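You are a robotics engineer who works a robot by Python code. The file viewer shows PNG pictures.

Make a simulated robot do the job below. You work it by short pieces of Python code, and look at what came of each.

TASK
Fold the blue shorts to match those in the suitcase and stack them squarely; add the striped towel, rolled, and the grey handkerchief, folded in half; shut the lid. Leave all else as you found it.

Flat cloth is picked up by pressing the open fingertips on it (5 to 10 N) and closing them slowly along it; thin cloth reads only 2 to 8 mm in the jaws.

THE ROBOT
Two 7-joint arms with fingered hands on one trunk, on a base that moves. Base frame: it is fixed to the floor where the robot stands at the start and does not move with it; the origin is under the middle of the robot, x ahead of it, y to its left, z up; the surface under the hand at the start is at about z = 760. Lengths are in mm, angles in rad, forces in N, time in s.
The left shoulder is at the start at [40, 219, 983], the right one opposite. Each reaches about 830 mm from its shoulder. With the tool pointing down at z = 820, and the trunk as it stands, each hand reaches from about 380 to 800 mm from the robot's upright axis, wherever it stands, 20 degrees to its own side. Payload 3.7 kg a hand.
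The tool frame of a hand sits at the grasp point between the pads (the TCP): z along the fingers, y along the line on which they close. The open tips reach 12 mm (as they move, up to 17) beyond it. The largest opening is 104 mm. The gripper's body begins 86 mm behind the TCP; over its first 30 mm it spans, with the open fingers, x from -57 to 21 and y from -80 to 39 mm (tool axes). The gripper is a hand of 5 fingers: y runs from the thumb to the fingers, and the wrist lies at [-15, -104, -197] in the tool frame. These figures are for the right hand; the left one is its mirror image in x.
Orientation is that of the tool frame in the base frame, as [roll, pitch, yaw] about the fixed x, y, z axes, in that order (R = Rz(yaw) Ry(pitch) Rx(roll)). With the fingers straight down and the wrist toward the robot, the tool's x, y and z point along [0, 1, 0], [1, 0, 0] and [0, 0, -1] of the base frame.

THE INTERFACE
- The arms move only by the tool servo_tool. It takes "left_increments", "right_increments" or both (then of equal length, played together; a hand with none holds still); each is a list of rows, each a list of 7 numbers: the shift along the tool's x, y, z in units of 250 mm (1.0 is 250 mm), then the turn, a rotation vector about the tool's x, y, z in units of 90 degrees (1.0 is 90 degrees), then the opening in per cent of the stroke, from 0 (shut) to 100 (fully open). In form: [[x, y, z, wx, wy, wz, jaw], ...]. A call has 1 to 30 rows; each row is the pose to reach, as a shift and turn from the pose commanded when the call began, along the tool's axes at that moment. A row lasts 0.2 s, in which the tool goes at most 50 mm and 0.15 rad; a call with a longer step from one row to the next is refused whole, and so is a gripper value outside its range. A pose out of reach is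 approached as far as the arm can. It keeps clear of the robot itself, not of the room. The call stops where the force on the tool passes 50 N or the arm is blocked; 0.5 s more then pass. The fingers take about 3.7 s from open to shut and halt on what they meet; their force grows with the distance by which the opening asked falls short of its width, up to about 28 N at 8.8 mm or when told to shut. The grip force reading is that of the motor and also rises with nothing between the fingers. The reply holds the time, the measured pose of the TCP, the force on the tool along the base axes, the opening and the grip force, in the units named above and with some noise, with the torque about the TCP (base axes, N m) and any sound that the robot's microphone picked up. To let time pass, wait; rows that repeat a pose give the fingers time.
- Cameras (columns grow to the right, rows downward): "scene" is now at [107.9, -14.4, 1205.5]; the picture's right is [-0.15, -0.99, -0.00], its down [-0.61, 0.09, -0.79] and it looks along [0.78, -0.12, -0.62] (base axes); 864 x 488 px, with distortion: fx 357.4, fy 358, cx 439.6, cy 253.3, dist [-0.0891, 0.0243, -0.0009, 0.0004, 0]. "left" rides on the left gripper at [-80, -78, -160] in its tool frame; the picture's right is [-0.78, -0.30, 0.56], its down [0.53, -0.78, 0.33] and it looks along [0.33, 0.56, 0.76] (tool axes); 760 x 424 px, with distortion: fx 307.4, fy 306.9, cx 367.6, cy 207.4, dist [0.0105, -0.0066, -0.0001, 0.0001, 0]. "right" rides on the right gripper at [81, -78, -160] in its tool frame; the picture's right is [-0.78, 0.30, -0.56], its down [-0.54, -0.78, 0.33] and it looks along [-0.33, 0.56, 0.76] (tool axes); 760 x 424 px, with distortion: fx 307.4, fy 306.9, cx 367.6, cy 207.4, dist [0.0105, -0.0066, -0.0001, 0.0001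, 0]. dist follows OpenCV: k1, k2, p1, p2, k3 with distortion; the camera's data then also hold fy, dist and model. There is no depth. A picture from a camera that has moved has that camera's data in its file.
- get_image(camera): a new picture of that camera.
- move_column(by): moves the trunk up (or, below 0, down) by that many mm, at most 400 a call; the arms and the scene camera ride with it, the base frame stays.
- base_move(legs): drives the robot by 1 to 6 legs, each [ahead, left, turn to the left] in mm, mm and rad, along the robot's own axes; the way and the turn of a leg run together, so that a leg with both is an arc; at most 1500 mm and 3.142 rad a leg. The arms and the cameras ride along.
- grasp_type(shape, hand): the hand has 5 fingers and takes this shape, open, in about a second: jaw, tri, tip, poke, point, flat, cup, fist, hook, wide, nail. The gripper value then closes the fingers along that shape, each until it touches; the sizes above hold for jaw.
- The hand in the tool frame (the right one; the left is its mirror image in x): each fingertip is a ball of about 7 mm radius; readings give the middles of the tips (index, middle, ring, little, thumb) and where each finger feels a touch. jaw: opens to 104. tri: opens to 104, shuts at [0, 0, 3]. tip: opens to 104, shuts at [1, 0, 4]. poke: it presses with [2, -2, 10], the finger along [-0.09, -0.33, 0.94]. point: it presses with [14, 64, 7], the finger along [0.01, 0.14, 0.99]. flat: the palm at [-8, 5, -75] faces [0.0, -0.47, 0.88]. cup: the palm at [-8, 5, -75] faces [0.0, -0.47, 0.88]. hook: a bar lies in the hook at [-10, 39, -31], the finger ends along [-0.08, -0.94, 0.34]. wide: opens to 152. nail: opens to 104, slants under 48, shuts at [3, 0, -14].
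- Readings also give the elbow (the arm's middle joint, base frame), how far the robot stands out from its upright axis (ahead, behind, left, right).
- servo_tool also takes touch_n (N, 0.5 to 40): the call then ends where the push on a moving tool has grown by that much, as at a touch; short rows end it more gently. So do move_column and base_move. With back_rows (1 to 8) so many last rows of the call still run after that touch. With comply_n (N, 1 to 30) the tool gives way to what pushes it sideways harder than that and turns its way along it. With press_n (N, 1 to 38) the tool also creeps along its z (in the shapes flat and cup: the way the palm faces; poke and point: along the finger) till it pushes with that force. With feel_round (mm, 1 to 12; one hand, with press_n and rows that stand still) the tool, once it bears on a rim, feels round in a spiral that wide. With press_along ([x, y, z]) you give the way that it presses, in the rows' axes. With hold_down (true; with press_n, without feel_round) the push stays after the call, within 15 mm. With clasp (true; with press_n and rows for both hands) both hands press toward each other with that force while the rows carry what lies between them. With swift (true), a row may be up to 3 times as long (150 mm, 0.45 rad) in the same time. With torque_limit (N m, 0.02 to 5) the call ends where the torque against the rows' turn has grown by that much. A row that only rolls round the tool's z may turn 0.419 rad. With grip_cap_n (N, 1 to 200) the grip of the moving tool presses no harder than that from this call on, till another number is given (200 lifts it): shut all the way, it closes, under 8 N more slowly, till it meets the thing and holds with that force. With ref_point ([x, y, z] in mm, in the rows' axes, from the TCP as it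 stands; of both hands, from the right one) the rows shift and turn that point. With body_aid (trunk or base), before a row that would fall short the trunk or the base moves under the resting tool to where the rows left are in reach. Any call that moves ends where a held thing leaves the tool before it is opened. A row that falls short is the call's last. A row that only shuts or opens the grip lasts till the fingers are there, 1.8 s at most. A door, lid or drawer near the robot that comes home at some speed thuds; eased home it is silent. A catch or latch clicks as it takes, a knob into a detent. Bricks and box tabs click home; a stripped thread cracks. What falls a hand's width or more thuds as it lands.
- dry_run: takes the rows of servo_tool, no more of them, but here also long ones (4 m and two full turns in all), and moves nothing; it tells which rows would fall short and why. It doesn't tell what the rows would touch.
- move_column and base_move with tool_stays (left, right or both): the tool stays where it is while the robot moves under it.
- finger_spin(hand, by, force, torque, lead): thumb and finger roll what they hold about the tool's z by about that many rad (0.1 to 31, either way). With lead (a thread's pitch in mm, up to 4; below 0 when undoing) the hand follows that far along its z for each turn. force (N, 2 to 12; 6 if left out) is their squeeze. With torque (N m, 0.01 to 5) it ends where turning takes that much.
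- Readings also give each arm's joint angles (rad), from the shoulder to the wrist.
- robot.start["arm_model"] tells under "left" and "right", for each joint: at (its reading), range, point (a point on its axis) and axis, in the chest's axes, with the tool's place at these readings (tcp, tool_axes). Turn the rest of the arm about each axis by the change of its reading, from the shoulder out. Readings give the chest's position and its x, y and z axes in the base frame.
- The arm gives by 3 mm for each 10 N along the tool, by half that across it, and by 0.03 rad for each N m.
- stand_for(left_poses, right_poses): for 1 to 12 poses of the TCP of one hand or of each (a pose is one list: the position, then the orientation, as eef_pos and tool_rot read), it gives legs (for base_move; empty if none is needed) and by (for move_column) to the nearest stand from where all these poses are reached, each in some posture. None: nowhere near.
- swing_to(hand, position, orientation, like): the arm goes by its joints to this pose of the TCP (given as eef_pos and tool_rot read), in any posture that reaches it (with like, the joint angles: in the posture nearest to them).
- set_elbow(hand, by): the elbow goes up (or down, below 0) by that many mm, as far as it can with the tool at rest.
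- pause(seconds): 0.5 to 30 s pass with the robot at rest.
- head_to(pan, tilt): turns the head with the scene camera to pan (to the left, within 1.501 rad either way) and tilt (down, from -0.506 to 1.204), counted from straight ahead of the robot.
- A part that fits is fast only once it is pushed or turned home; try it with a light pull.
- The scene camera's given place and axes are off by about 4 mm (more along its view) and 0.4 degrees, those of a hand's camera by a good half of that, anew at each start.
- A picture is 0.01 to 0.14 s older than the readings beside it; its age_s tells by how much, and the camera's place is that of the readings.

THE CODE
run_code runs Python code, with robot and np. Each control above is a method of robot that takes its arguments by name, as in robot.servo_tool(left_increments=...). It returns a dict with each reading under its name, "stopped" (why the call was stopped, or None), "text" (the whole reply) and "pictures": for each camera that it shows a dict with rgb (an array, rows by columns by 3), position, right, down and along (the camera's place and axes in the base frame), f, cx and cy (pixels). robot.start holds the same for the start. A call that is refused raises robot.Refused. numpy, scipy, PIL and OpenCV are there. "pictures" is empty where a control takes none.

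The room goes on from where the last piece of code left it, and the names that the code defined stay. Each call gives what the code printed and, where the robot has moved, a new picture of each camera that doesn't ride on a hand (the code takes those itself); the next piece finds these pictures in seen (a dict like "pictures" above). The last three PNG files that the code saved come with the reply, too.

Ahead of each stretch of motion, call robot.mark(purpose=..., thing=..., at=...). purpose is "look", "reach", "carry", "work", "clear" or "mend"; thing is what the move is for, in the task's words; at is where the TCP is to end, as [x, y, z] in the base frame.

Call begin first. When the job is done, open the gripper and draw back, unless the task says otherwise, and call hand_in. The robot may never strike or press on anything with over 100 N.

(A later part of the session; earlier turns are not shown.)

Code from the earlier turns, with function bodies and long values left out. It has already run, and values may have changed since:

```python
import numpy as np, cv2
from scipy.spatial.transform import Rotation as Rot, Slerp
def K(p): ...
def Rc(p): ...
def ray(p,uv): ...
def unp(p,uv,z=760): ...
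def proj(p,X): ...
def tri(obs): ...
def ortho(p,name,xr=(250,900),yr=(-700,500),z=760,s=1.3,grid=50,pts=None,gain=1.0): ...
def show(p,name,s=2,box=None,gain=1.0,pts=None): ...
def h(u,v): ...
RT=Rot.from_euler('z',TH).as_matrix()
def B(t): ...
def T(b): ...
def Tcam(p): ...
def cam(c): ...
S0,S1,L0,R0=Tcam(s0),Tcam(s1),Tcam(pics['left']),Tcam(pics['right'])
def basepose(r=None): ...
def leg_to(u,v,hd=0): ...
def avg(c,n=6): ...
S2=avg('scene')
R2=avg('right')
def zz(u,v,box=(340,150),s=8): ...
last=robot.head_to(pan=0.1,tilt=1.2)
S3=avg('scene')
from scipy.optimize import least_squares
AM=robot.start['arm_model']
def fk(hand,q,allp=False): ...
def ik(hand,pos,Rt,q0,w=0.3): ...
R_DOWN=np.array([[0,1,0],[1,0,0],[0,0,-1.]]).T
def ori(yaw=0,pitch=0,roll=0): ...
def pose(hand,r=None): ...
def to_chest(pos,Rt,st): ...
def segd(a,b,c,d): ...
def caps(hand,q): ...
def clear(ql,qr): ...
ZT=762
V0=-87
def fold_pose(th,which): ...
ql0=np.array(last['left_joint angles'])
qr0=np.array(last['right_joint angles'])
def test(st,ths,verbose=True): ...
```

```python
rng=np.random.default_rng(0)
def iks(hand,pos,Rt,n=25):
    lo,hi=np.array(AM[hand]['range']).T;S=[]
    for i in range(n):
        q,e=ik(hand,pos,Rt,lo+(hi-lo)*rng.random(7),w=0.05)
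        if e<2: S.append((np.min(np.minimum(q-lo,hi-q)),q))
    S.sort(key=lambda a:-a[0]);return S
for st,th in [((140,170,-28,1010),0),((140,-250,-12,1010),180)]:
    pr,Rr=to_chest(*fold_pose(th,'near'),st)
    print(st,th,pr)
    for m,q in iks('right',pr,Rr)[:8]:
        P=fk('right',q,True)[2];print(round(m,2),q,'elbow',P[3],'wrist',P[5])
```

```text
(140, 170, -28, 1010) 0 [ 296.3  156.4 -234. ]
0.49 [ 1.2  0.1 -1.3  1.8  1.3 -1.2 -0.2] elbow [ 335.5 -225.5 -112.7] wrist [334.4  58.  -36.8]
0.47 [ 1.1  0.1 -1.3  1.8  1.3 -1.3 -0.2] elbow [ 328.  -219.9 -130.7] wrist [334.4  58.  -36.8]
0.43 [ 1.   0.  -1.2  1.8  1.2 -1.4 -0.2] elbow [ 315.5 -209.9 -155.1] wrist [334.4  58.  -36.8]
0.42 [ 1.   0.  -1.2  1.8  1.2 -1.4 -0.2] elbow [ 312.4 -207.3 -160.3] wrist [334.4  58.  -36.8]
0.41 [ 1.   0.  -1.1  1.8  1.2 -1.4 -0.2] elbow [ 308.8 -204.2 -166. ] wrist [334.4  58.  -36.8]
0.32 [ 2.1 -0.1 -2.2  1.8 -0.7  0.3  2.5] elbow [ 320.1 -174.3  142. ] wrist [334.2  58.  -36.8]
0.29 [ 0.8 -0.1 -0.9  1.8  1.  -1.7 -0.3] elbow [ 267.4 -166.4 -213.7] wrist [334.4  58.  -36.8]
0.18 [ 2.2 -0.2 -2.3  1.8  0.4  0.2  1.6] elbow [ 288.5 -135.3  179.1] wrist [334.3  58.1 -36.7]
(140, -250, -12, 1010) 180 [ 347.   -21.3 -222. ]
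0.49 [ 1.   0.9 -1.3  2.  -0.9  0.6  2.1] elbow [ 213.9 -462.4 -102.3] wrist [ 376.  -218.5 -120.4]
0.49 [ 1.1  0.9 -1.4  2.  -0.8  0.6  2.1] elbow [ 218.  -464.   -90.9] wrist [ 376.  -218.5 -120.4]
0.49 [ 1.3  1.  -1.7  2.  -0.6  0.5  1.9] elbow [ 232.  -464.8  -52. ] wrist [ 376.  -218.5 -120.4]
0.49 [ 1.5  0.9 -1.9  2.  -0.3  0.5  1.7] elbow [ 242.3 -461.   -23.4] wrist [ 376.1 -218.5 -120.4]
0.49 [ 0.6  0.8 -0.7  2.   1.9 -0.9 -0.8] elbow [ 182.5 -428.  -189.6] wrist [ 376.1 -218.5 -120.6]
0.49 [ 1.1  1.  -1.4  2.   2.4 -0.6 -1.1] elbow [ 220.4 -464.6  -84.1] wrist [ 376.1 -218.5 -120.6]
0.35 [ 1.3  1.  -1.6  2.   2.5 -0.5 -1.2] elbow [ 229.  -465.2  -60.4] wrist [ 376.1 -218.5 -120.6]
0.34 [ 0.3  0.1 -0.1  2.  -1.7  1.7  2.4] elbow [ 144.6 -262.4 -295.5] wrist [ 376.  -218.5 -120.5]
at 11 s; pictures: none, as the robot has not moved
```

```python
def fold_pose(th,which):
    c,s=np.cos(np.radians(th)),np.sin(np.radians(th))
    if which=='near': return np.array([475,V0+256*c,ZT+14+12*th/180+0.88*256*s]),ori(75,0,35*th/180)
    else: return np.array([872,V0+172*c,ZT+14+12*th/180+0.82*172*s]),ori(0,0,35*th/180)
qr0=np.array([1.3,.15,-1.3,1.8,1.3,-1.2,-.2])
def mirror_stand(A,th1):
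    n0,f0=fold_pose(th1,'near')[0][:2],fold_pose(th1,'far')[0][:2]
    n1,f1=fold_pose(180-th1,'near')[0][:2],fold_pose(180-th1,'far')[0][:2]
    a=np.arctan2(*(f1-n1)[::-1])-np.arctan2(*(f0-n0)[::-1]);R=np.array([[np.cos(a),-np.sin(a)],[np.sin(a),np.cos(a)]])
    b=R@(np.array(A[:2])-n0)+n1; return (b[0],b[1],A[2]+np.degrees(a),A[3])
for A in [(155,160,-28,1000),(155,130,-22,1000)]:
    Bs=mirror_stand(A,42);print(A,np.round(Bs));test(A,[0,20,42]);test(Bs,[138,160,180])
print('wood corner',unp(S0,h(97,640),740),'wood leg',unp(S0,h(450,955),0),'white leg',unp(S0,h(545,975),0))
print('white leg R',unp(S2,h(1128,748),0))
```

```text
(155, 160, -28, 1000) [ 153. -321.  -10. 1000.]
0 err 0.0 0.0 clear 121 L [ 668.3  270.4 -224. ] R [ 278.3  158.2 -224. ] wristR [316.5  59.8 -26.8] elbowR [ 339.3 -222.8 -102.3] ql [ 1.4  0.6 -1.3  1.2  0.8 -1.3  1.1] qr [ 1.2  0.1 -1.3  1.9  1.3 -1.2 -0.1]
20 err 0.0 0.0 clear 97 L [ 673.2  261.2 -174.4] R [ 285.6  144.5 -145.6] wristR [329.9  34.6  44. ] elbowR [ 348.  -235.1  -70.2] ql [ 1.5  0.5 -1.3  1.1  0.8 -1.4  1. ] qr [ 1.3  0.1 -1.2  1.9  1.5 -1.3 -0.1]
42 err 0.0 0.0 clear 101 L [ 689.   231.4 -126.8] R [309.2 100.1 -70.5] wristR [360.  -22.  109.9] elbowR [ 348.7 -270.9  -45.2] ql [ 1.6  0.3 -1.4  0.9  0.8 -1.5  0.9] qr [ 1.4  0.2 -1.   1.9  1.7 -1.4 -0.1]
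138 err 0.0 0.0 clear 93 L [ 689.   231.4 -120.4] R [309.2 100.1 -64.1] wristR [329.  -81.7  64.6] elbowR [ 321.2 -328.2  -94.4] ql [ 1.6  0.3 -1.5  0.9  0.8 -1.5  0.6] qr [ 1.2  0.4 -0.9  2.1  1.5 -1.   0.2]
160 err 0.0 0.0 clear 134 L [ 695.   198.1 -165.1] R [ 318.    50.6 -136.3] wristR [ 339.4 -140.2  -21.6] elbowR [ 258.2 -390.9 -150.7] ql [ 1.6  0.1 -1.6  0.7  0.8 -1.4  0.6] qr [ 0.9  0.6 -0.9  2.2  1.6 -0.9 -0.1]
180 err 0.0 0.0 clear 147 L [ 696.8  187.9 -212. ] R [ 320.8   35.4 -212. ] wristR [ 343.4 -162.6 -110.6] elbowR [ 205.8 -409.2 -190.4] ql [ 1.5  0.  -1.6  0.6  0.7 -1.4  0.7] qr [ 0.7  0.7 -0.9  2.1  1.6 -0.8 -0.5]
(155, 130, -22, 1000) [ 162. -350.   -4. 1000.]
0 err 0.0 0.0 clear 108 L [ 681.6  226.9 -224. ] R [ 282.1  156.  -224. ] wristR [309.8  54.2 -26.8] elbowR [ 338.5 -227.4 -104.2] ql [ 1.4  0.5 -1.3  1.1  0.8 -1.3  1. ] qr [ 1.2  0.1 -1.3  1.9  1.3 -1.2  0. ]
20 err 0.0 0.0 clear 83 L [ 685.5  217.3 -174.4] R [ 287.9  141.7 -145.6] wristR [320.5  27.7  44. ] elbowR [ 347.4 -240.6  -71.6] ql [ 1.5  0.4 -1.3  1.   0.8 -1.4  1. ] qr [ 1.3  0.1 -1.2  1.9  1.4 -1.3  0.1]
42 err 0.0 0.0 clear 83 L [ 698.2  185.9 -126.8] R [306.7  95.1 -70.5] wristR [344.5 -31.7 109.9] elbowR [ 346.8 -280.   -46.5] ql [ 1.6  0.2 -1.4  0.8  0.9 -1.5  0.9] qr [ 1.4  0.2 -1.   2.   1.6 -1.4 -0. ]
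138 err 0.0 0.0 clear 79 L [ 698.2  185.9 -120.4] R [306.7  95.1 -64.1] wristR [307.4 -87.8  64.7] elbowR [ 318.5 -331.6  -98.4] ql [ 1.6  0.2 -1.5  0.8  0.8 -1.4  0.6] qr [ 1.2  0.4 -0.9  2.2  1.3 -1.1  0.3]
160 err 0.0 0.0 clear 122 L [ 700.6  152.2 -165.1] R [ 310.3   44.9 -136.3] wristR [ 311.7 -147.1  -21.6] elbowR [ 248.2 -402.8 -150.7] ql [ 1.6  0.  -1.6  0.7  0.8 -1.4  0.6] qr [ 0.9  0.7 -0.9  2.3  1.4 -0.9  0.1]
180 err 0.0 0.0 clear 137 L [ 701.4  141.8 -212. ] R [ 311.5   29.5 -212. ] wristR [ 313.3 -169.8 -110.6] elbowR [ 192.5 -427.5 -182.1] ql [ 1.5 -0.  -1.6  0.6  0.7 -1.3  0.6] qr [ 0.6  0.8 -1.   2.2  1.5 -0.7 -0.3]
wood corner [363.  800.9 740. ] wood leg [371.6 763.6   0. ] white leg [380.1 600.1   0. ]
white leg R [  370.  -1038.7     0. ]
at 11 s; pictures: none, as the robot has not moved
```

```python
JAW={'left':100.,'right':100.}
def rows_from(hand,seq,start=None):
    p0,R0_=start or pose(hand); rows=[]
    for p,R,j in seq:
        rows.append([*map(float,R0_.T@(np.array(p)-p0)/250),*map(float,Rot.from_matrix(R0_.T@R).as_rotvec()/(np.pi/2)),float(np.clip(j,0,100))])
    return rows
def dense(wps,step=35,rstep=0.12,smooth=2,minrows=2):
    """wps: {hand:[(p,R,jaw),...]} equal length; returns row poses with rounded corners and eased ends"""
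    hs=list(wps); W={}
    for hd in hs:
        p,R=pose(hd); L=[(p,R,JAW[hd])]
        for w in wps[hd]:
            L.append((np.array(w[0],float) if w[0] is not None else L[-1][0],w[1] if w[1] is not None else L[-1][1],w[2] if w[2] is not None else L[-1][2]))
        W[hd]=L
    n=len(W[hs[0]]); dt=[]
    for i in range(1,n):
        dt.append(max([0.05]+[max(np.linalg.norm(W[hd][i][0]-W[hd][i-1][0])/step,Rot.from_matrix(W[hd][i][1]@W[hd][i-1][1].T).magnitude()/rstep) for hd in hs]))
    t=np.r_[0,np.cumsum(dt)]; N=max(minrows,int(np.ceil(t[-1]))); out={}
    for hd in hs:
        P=np.array([w[0] for w in W[hd]]);J=[w[2] for w in W[hd]];sl=Slerp(t,Rot.from_matrix([w[1] for w in W[hd]]));seq=[]
        for k in range(1,N+smooth+1):
            ts=np.clip((k-np.linspace(0,smooth,4*smooth+1))*t[-1]/N,0,t[-1])
            seq.append((np.array([np.interp(ts,t,P[:,a]).mean() for a in range(3)]),sl(ts).mean().as_matrix(),np.interp(ts,t,J).mean()))
        out[hd]=seq
    return out
def rep(r=None,hs=('left','right')):
    r=r or last
    if r.get('stopped'): print('STOPPED',r['stopped'])
    for hd in hs:
        p,R=pose(hd,r)
        print(hd,'p',p,'z',(R[:,2]*100).round(),'y',(R[:,1]*100).round(),'F',T(r[hd+'_wrist_force']),'w',r[hd+'_grip_width'],'gf',r[hd+'_finger_force'],'elb',T(r[hd+'_elbow']).round(),'q',np.array(r[hd+'_joint angles']))
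    known=set(robot.start.keys())
    ex=[l for l in r['text'].split('\n') if l.split(':')[0] not in known]
    if ex: print('\n'.join(ex))
def play(seqs,**kw):
    global last
    n=len(next(iter(seqs.values())))
    nch=int(np.ceil(n/30)); sz=int(np.ceil(n/nch))
    for i in range(0,n,sz):
        a={hd+'_increments':rows_from(hd,s[i:i+sz]) for hd,s in seqs.items()}
        last=robot.servo_tool(**a,**kw)
        for hd,s in seqs.items(): JAW[hd]=s[i:i+sz][-1][2]
        if last['stopped']: break
    return last
def go(left=None,right=None,step=35,rstep=0.12,smooth=2,minrows=2,quiet=False,**kw):
    w={k:v for k,v in (('left',left),('right',right)) if v is not None}
    r=play(dense(w,step,rstep,smooth,minrows),**kw)
    if not quiet: rep(r,tuple(w))
    return r
def dry(left=None,right=None):
    a={}
    for hd,v in (('left',left),('right',right)):
        if v is not None: a[hd+'_increments']=rows_from(hd,[(w[0],w[1],JAW[hd]) for w in v])
    print(robot.dry_run(**a)['text'])
def mark(purpose,thing,at): robot.mark(purpose=purpose,thing=thing,at=[float(x) for x in B(at)])
def drive(u,v,hd=0,**kw):
    global last
    last=robot.base_move(legs=[leg_to(u,v,np.radians(hd))],**kw); b=basepose(); print('base',round(b[0],1),round(b[1],1),round(np.degrees(b[2]),1),last['stopped'])
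def column(z,**kw):
    global last
    last=robot.move_column(by=float(z-last['chest position'][2]),**kw); print('chest',T(last['chest position']),last['stopped'])
def head(pan,tilt):
    global last
    last=robot.head_to(pan=pan,tilt=tilt)
def swing(hand,p,R,like=None):
    global last
    a=dict(hand=hand,position=[float(x) for x in B(p)],orientation=[float(x) for x in Rot.from_matrix(RT@R).as_euler('xyz')])
    if like is not None: a['like']=[float(x) for x in like]
    last=robot.swing_to(**a); rep(last,(hand,))
mark('reach','blue shorts',[475,190,860])
drive(150,150,-26)
column(1010)
head(0.1,0.85)
rep()
S4=avg('scene');show(S4,'s.png')
ortho(S4,'o.png',xr=(350,1000),yr=(-450,300),s=2,z=765,gain=1.5)
```

```text
base 156.5 143.2 -26.3 None
chest [ 155.2  143.3 1009.9] None
left p [674.2 -26.1 967.4] z [  -0.    1. -100.] y [ 90. -44.  -1.] F [ 0.3 -0.1  0.3] w 103.7 gf 0.0 elb [ 602.  301. 1047.] q [ 1.7  0.4 -1.2  1.6  1.1 -1.7  1.1]
right p [ 423.5 -344.1  953.2] z [   0.    0. -100.] y [ 90. -44.   0.] F [ 0.  -0.1  0.3] w 103.7 gf 0.1 elb [  32. -321. 1195.] q [-0.2  2.2  0.3  2.   1.7 -0.9  0.7]
at 18 s; pictures: scene, s.png, o.png
```

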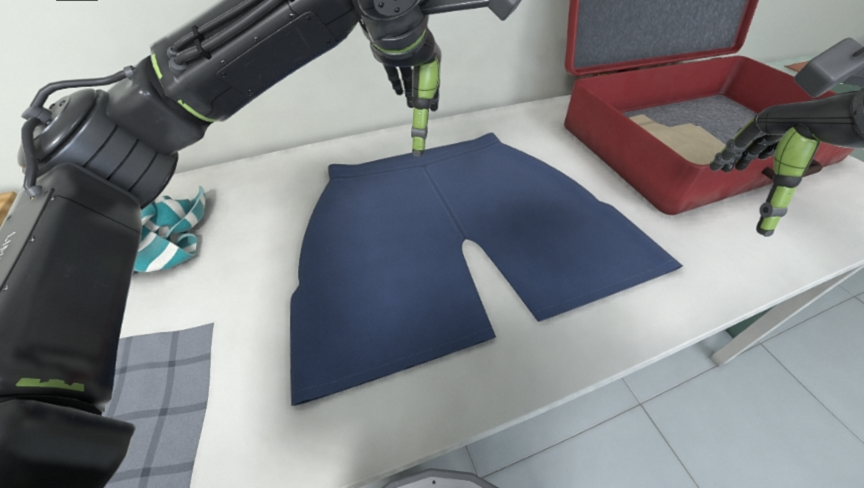

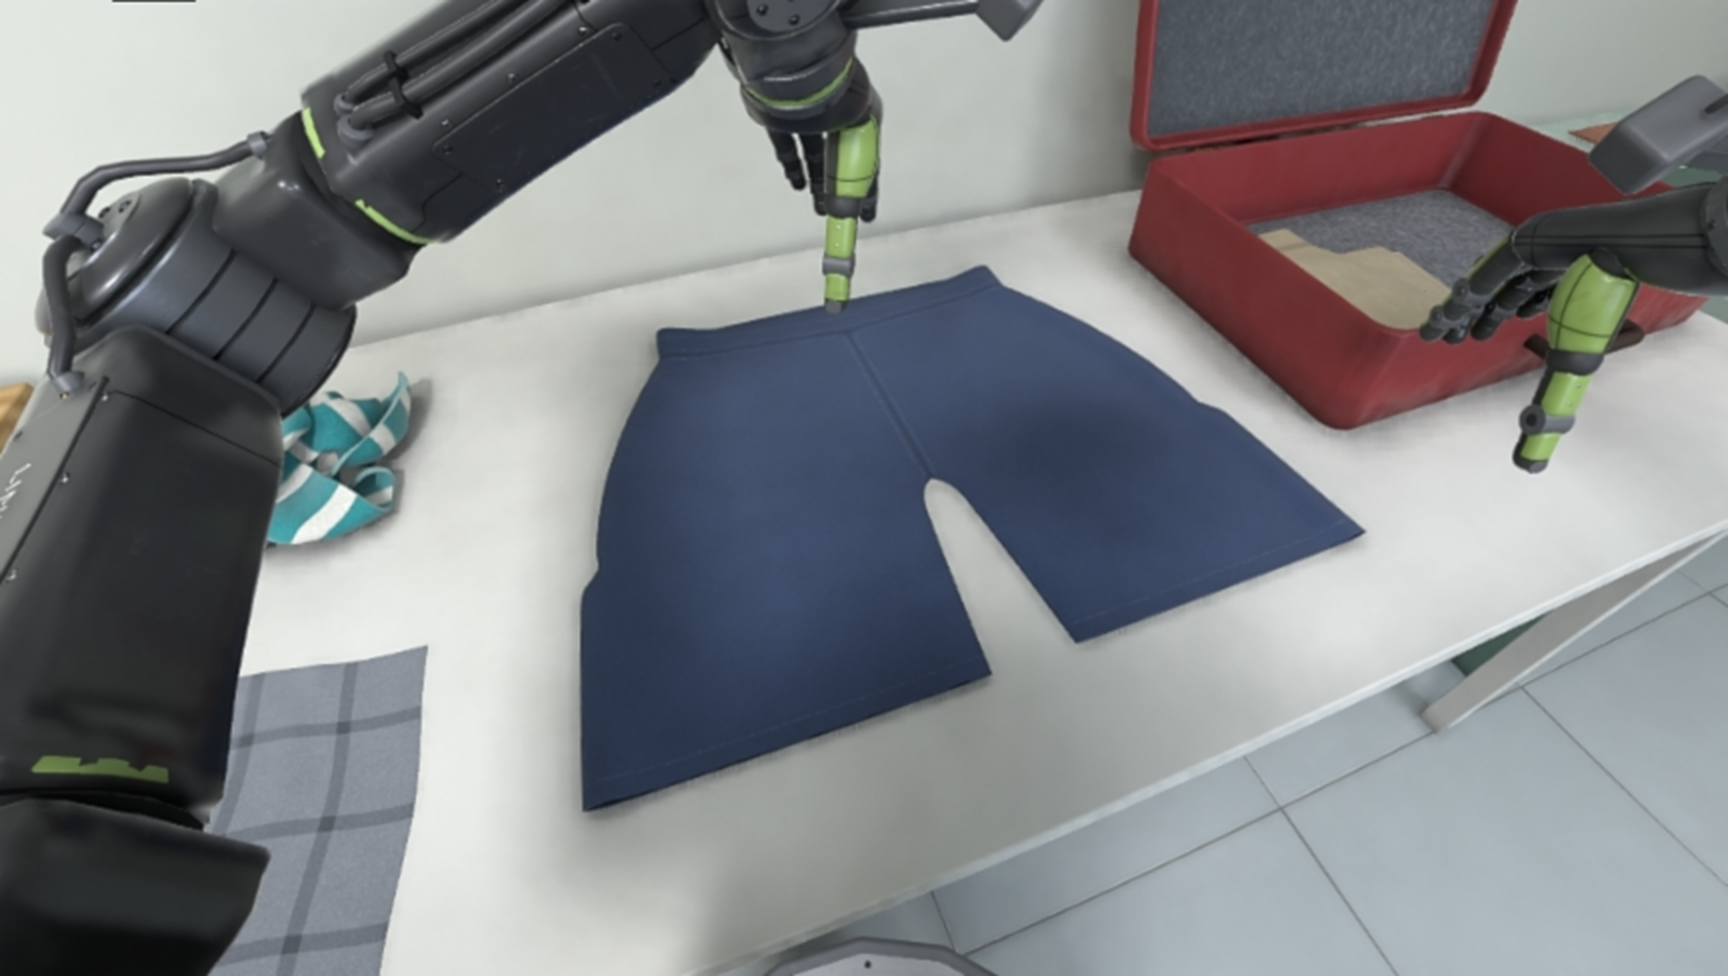

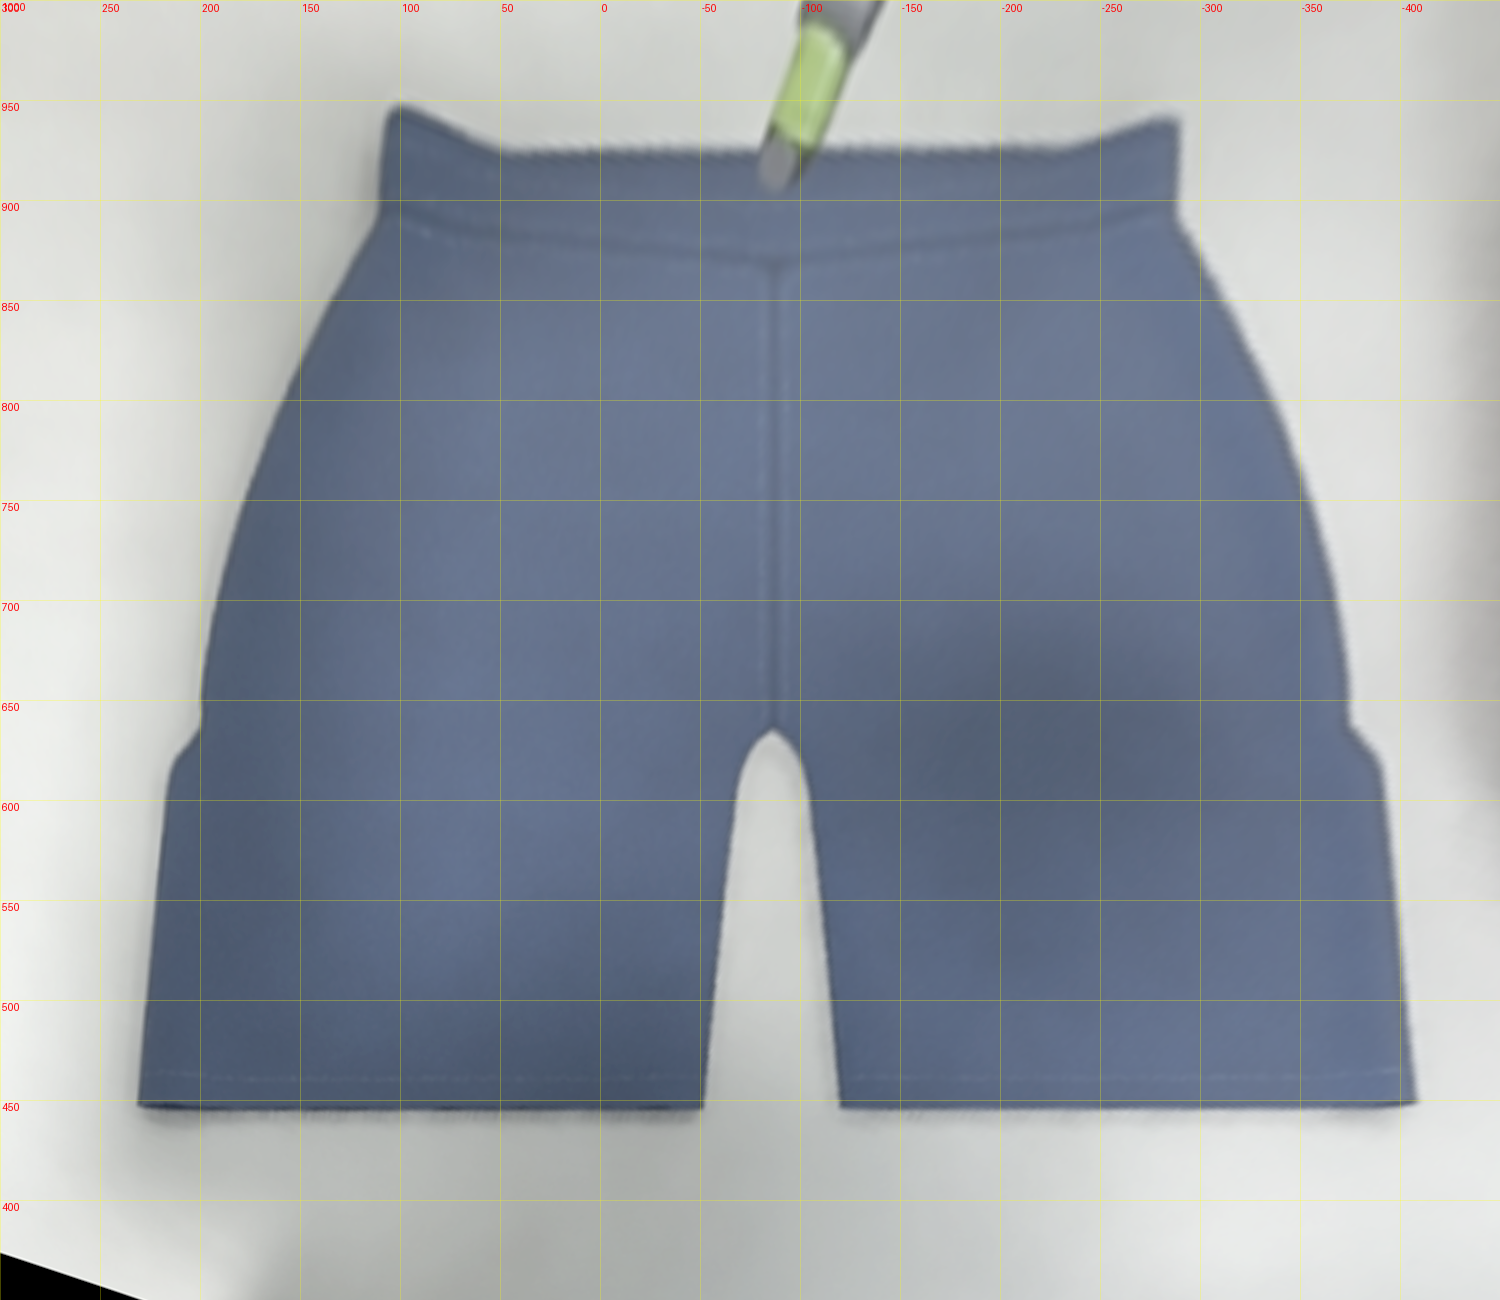

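```python
mark('reach','blue shorts',[872,80,815])
go(left=[([872,80,815],ori(0),45)])
mark('reach','blue shorts',[475,191,840])
swing('right',[475,191,840],ori(75),like=[1.4,.15,-1.4,1.9,1.2,-1.1,-.1])
print(last['left_fingertips'])
L5=cam('left');R5=cam('right');show(L5,'l.png');show(R5,'r.png')
```

```text
left p [871.6  81.8 816.7] z [   0.   -0. -100.] y [100.   0.   0.] F [ 0.1 -0.4  0.2] w 45.9 gf 0.0 elb [603. 340. 977.] q [ 1.4  0.6 -1.3  1.2  0.8 -1.4  1.1]
left joints allow a turn about the tool's z of: [1.396, -0.873]
right p [474.8 191.2 840.1] z [   0.    0. -100.] y [26. 97.  0.] F [ 0.1  0.3 -0.2] w 103.7 gf 0.0 elb [ 383. -182.  944.] q [ 1.3 -0.  -1.3  1.9  1.4 -1.3  0.1]
[[-5.9, 29.8, 3.7], [11.0, 31.2, 4.6], [27.7, 31.7, 0.1], [42.0, 32.7, -11.9], [-0.1, -30.5, 3.3]]
at 27 s; pictures: scene, l.png, r.png
```

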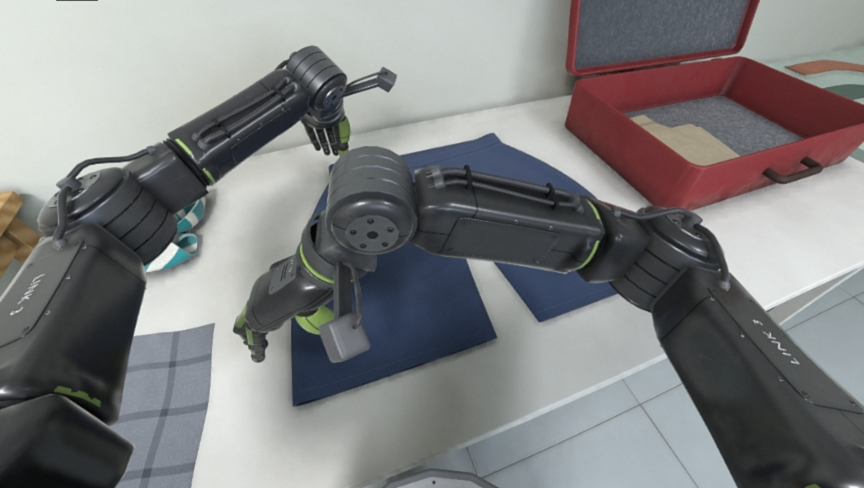

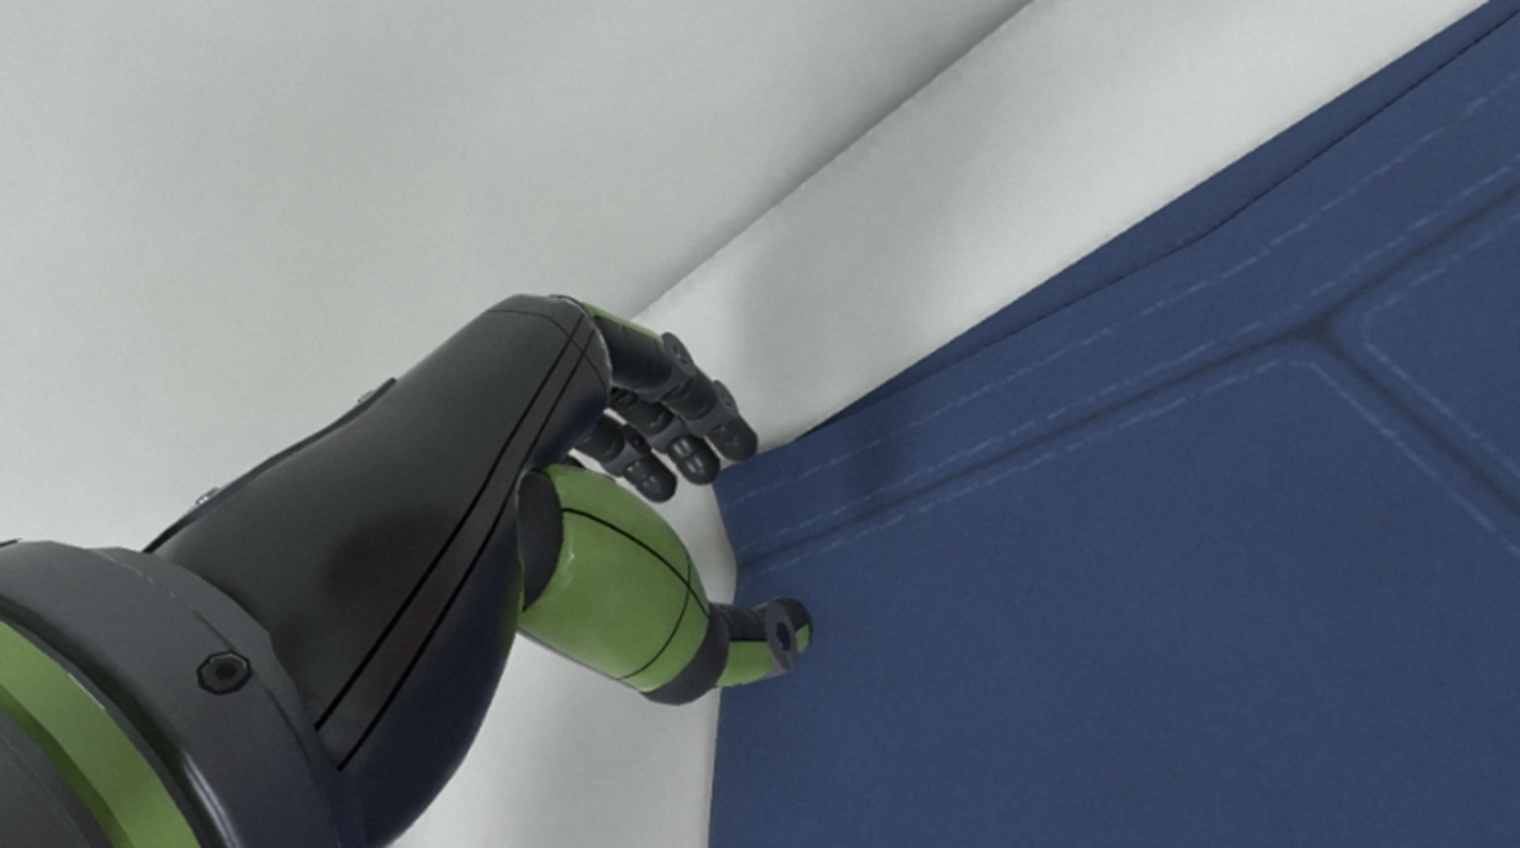

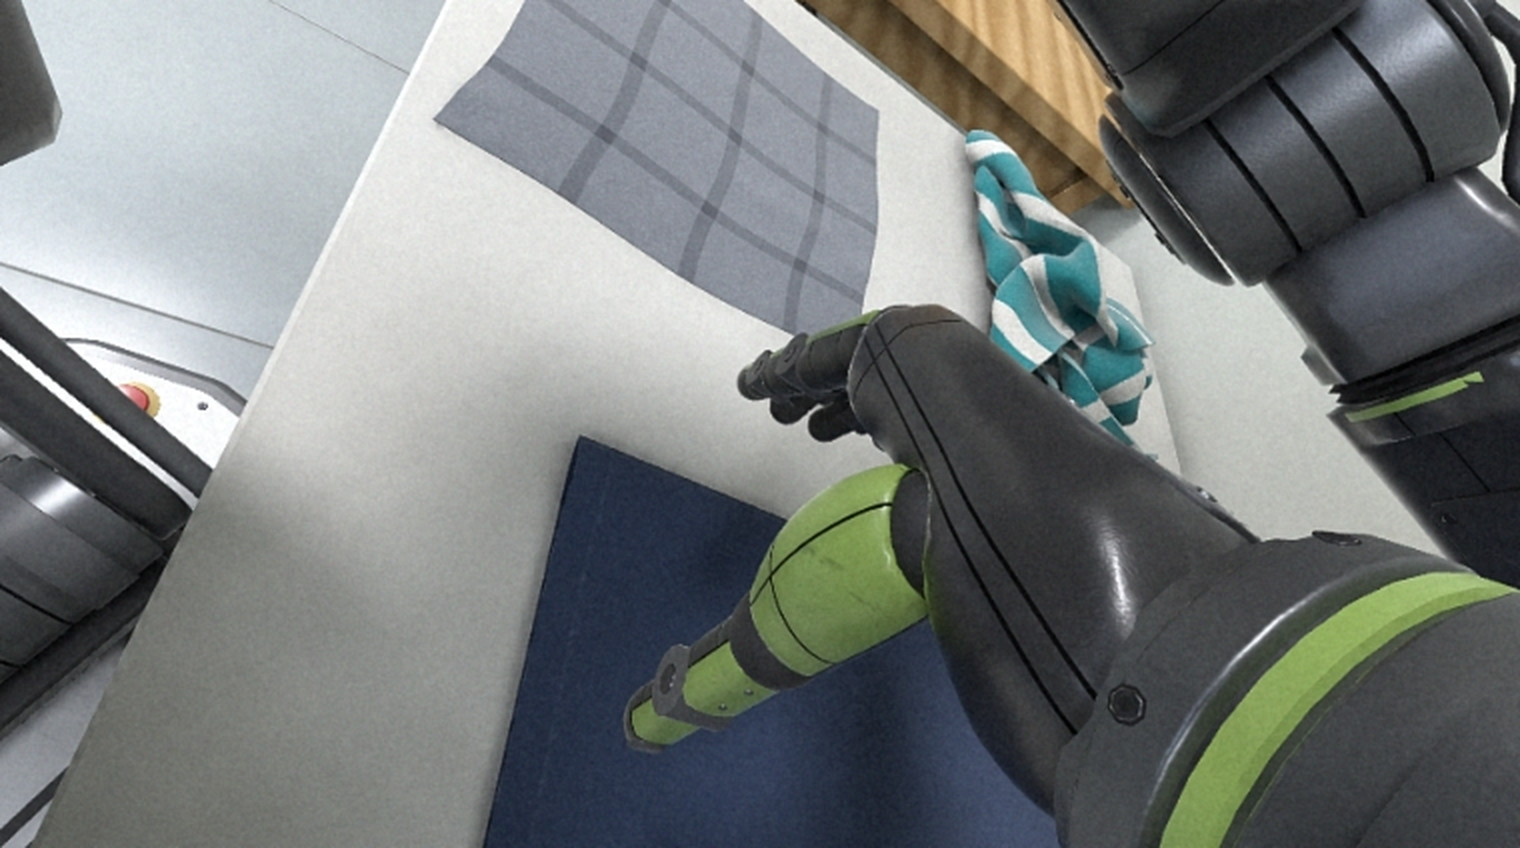

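```python
print('hem corner by right cam',unp(R5,h(580,436),767),'waist',unp(L5,h(716,472),780),unp(L5,h(738,565),772))
mark('reach','blue shorts',[475,191,778])
go(left=[([872,80,790],None,45)],right=[([475,191,790],None,45)],step=12)
def hold(hands,n=5,jaw=None,**kw):
    global last
    a={}
    for hd in hands:
        j=JAW[hd] if jaw is None else jaw
        a[hd+'_increments']=[[0,0,0,0,0,0,float(j)]]*n; JAW[hd]=j
    last=robot.servo_tool(**a,**kw); rep(last,hands); return last
hold(('left','right'),n=8,press_n=6)
L5=cam('left');R5=cam('right');show(L5,'l.png');show(R5,'r.png')
```

```text
hem corner by right cam [445.4 238.6 767. ] waist [918.9 104.  780. ] [882.3 112.  772. ]
left p [870.9  78.7 790.6] z [   0.   -0. -100.] y [100.   0.   0.] F [ 0.1 -0.1  0.4] w 46.2 gf 0.0 elb [602. 337. 964.] q [ 1.4  0.6 -1.3  1.2  0.8 -1.3  1.1]
right p [475.2 190.3 790.2] z [   0.    0. -100.] y [26. 97.  0.] F [0.  0.2 0. ] w 46.7 gf 0.1 elb [ 373. -185.  915.] q [ 1.2  0.  -1.4  1.9  1.3 -1.2  0. ]
left joints allow a turn about the tool's z of: [1.396, -0.873]
right joints allow a turn about the tool's z of: [1.745, -1.396]
left p [871.7  78.6 771.4] z [   0.   -0. -100.] y [100.   0.   0.] F [ 0.  -0.3  1. ] w 46.2 gf 0.1 elb [600. 337. 955.] q [ 1.3  0.6 -1.3  1.2  0.8 -1.3  1.1]
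right p [474.9 190.9 773.9] z [   0.    1. -100.] y [26. 97.  1.] F [0.4 0.4 5.3] w 47.0 gf 0.1 elb [ 368. -187.  905.] q [ 1.2  0.  -1.4  1.9  1.3 -1.2  0. ]
left_mean force: [0.18, -0.25, 0.38]
right_mean force: [0.13, 0.39, 1.64]
left joints allow a turn about the tool's z of: [1.396, -0.873]
right joints allow a turn about the tool's z of: [1.745, -1.396]
at 31 s; pictures: scene, l.png, r.png
```

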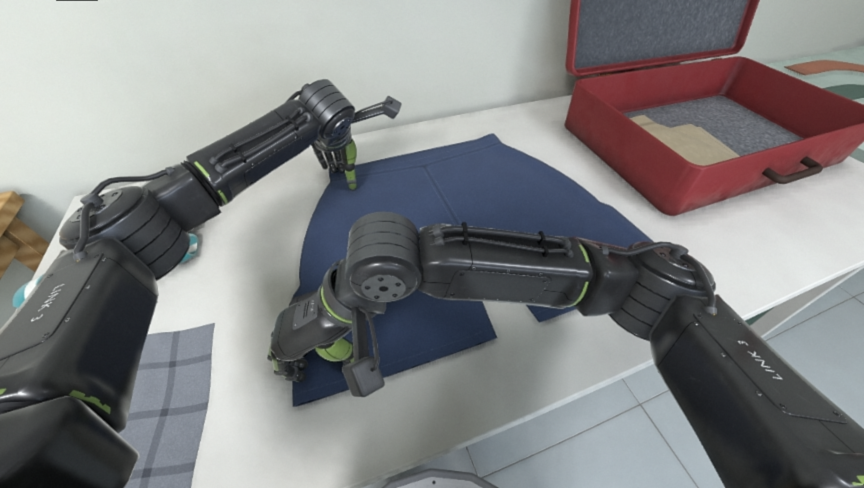

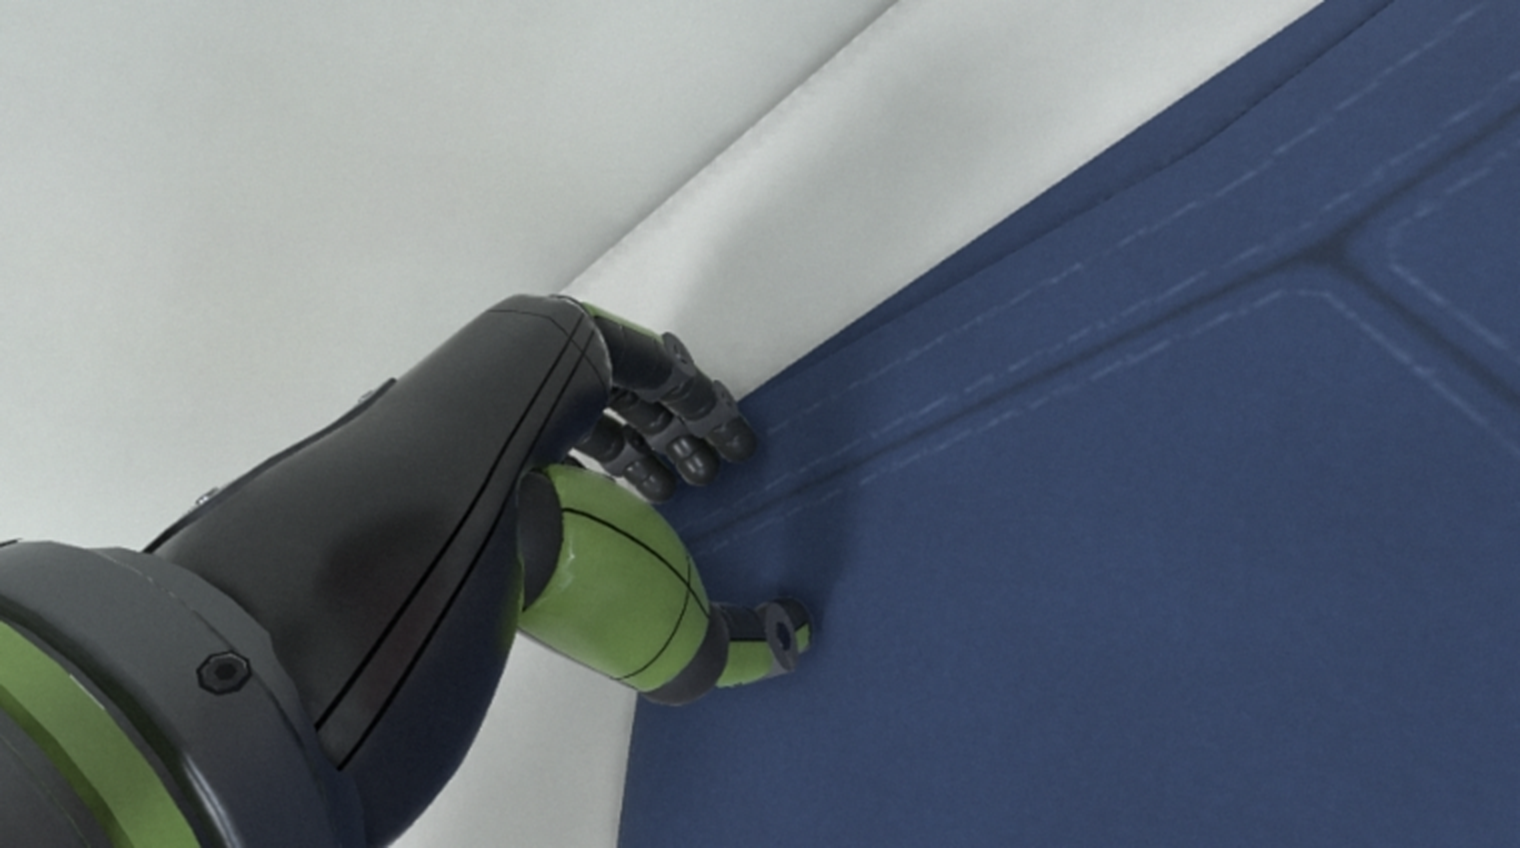

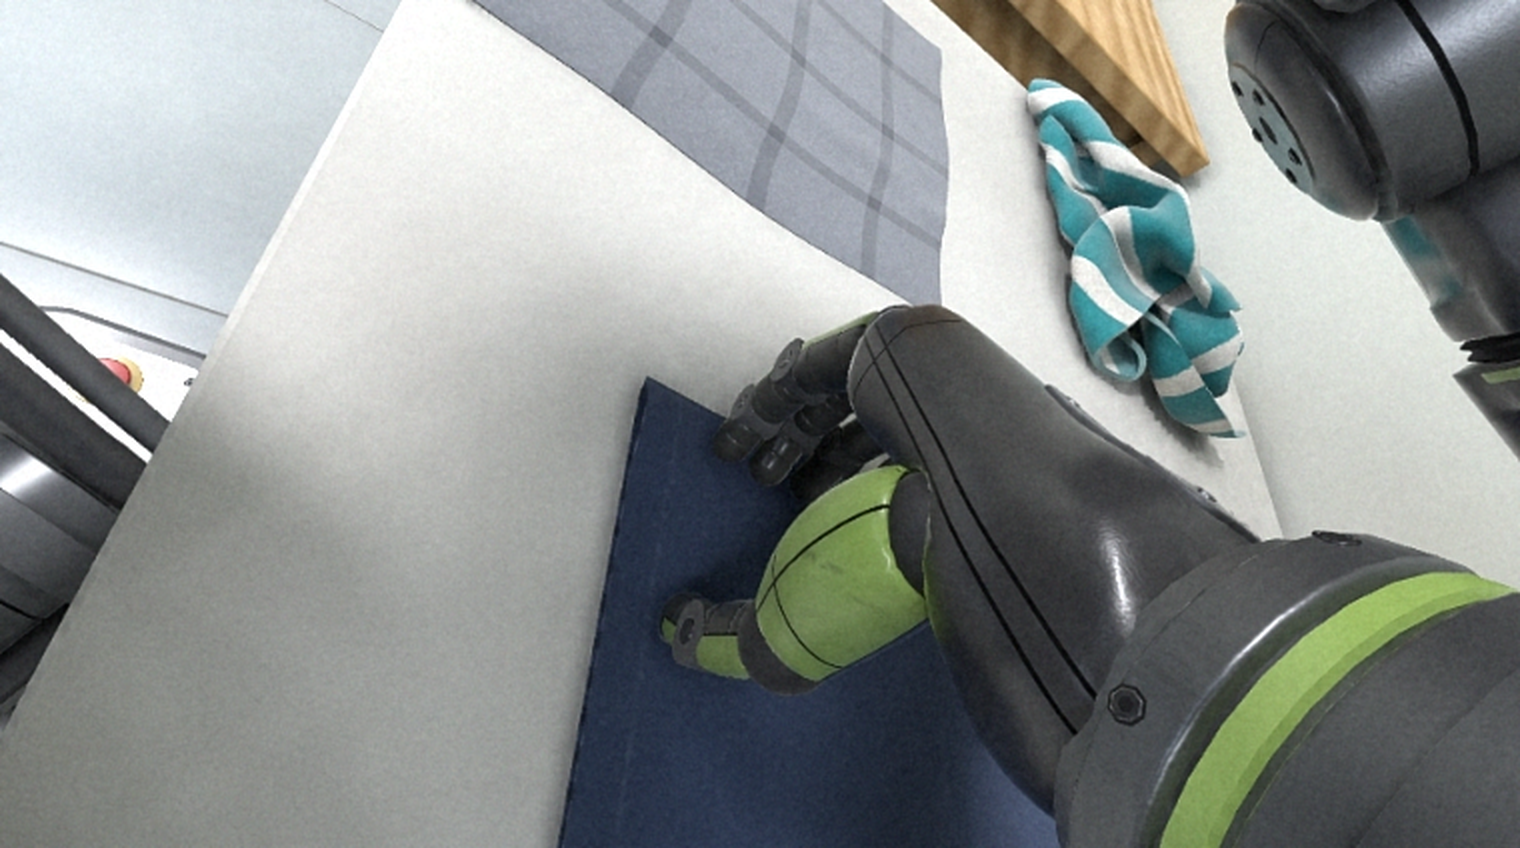

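```python
def pinch(hands,shift=None,n=12,pre=4,post=3,press=7,**kw):
    global last
    a={}
    for hd in hands:
        j0=JAW[hd]; sh=(shift or {}).get(hd,0)
        rows=[[0,0,0,0,0,0,float(j0)]]*pre
        for k in range(1,n+1): rows.append([0,sh*k/n/250,0,0,0,0,float(j0*(1-k/n))])
        rows+= [rows[-1]]*post
        a[hd+'_increments']=rows; JAW[hd]=0
    last=robot.servo_tool(**a,press_n=press,**kw); rep(last,hands); return last
def both(n1='l.png',n2='r.png',gain=1.3):
    global Lc,Rr_
    Lc=cam('left');Rr_=cam('right');show(Lc,n1,gain=gain);show(Rr_,n2,gain=gain)
mark('work','blue shorts',[470,170,774])
pinch(('left','right'),shift={'left':-20,'right':-20})
both()
```

```text
left p [852.8  78.8 769.9] z [   0.   -0. -100.] y [100.   0.   0.] F [2.  0.4 6.3] w 0.0 gf 28.1 elb [599. 347. 951.] q [ 1.3  0.6 -1.3  1.3  0.7 -1.4  1.2]
right p [470.4 172.2 774.1] z [   0.    1. -100.] y [26. 96.  1.] F [2.2 1.3 7.7] w 7.0 gf 27.9 elb [ 360. -204.  903.] q [ 1.2  0.1 -1.4  1.9  1.3 -1.2 -0. ]
left_mean force: [2.53, -0.47, 7.4]
right_mean force: [2.0, 1.01, 7.73]
left joints allow a turn about the tool's z of: [1.571, -1.047]
right joints allow a turn about the tool's z of: [1.92, -1.745]
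at 36 s; pictures: scene, l.png, r.png
```

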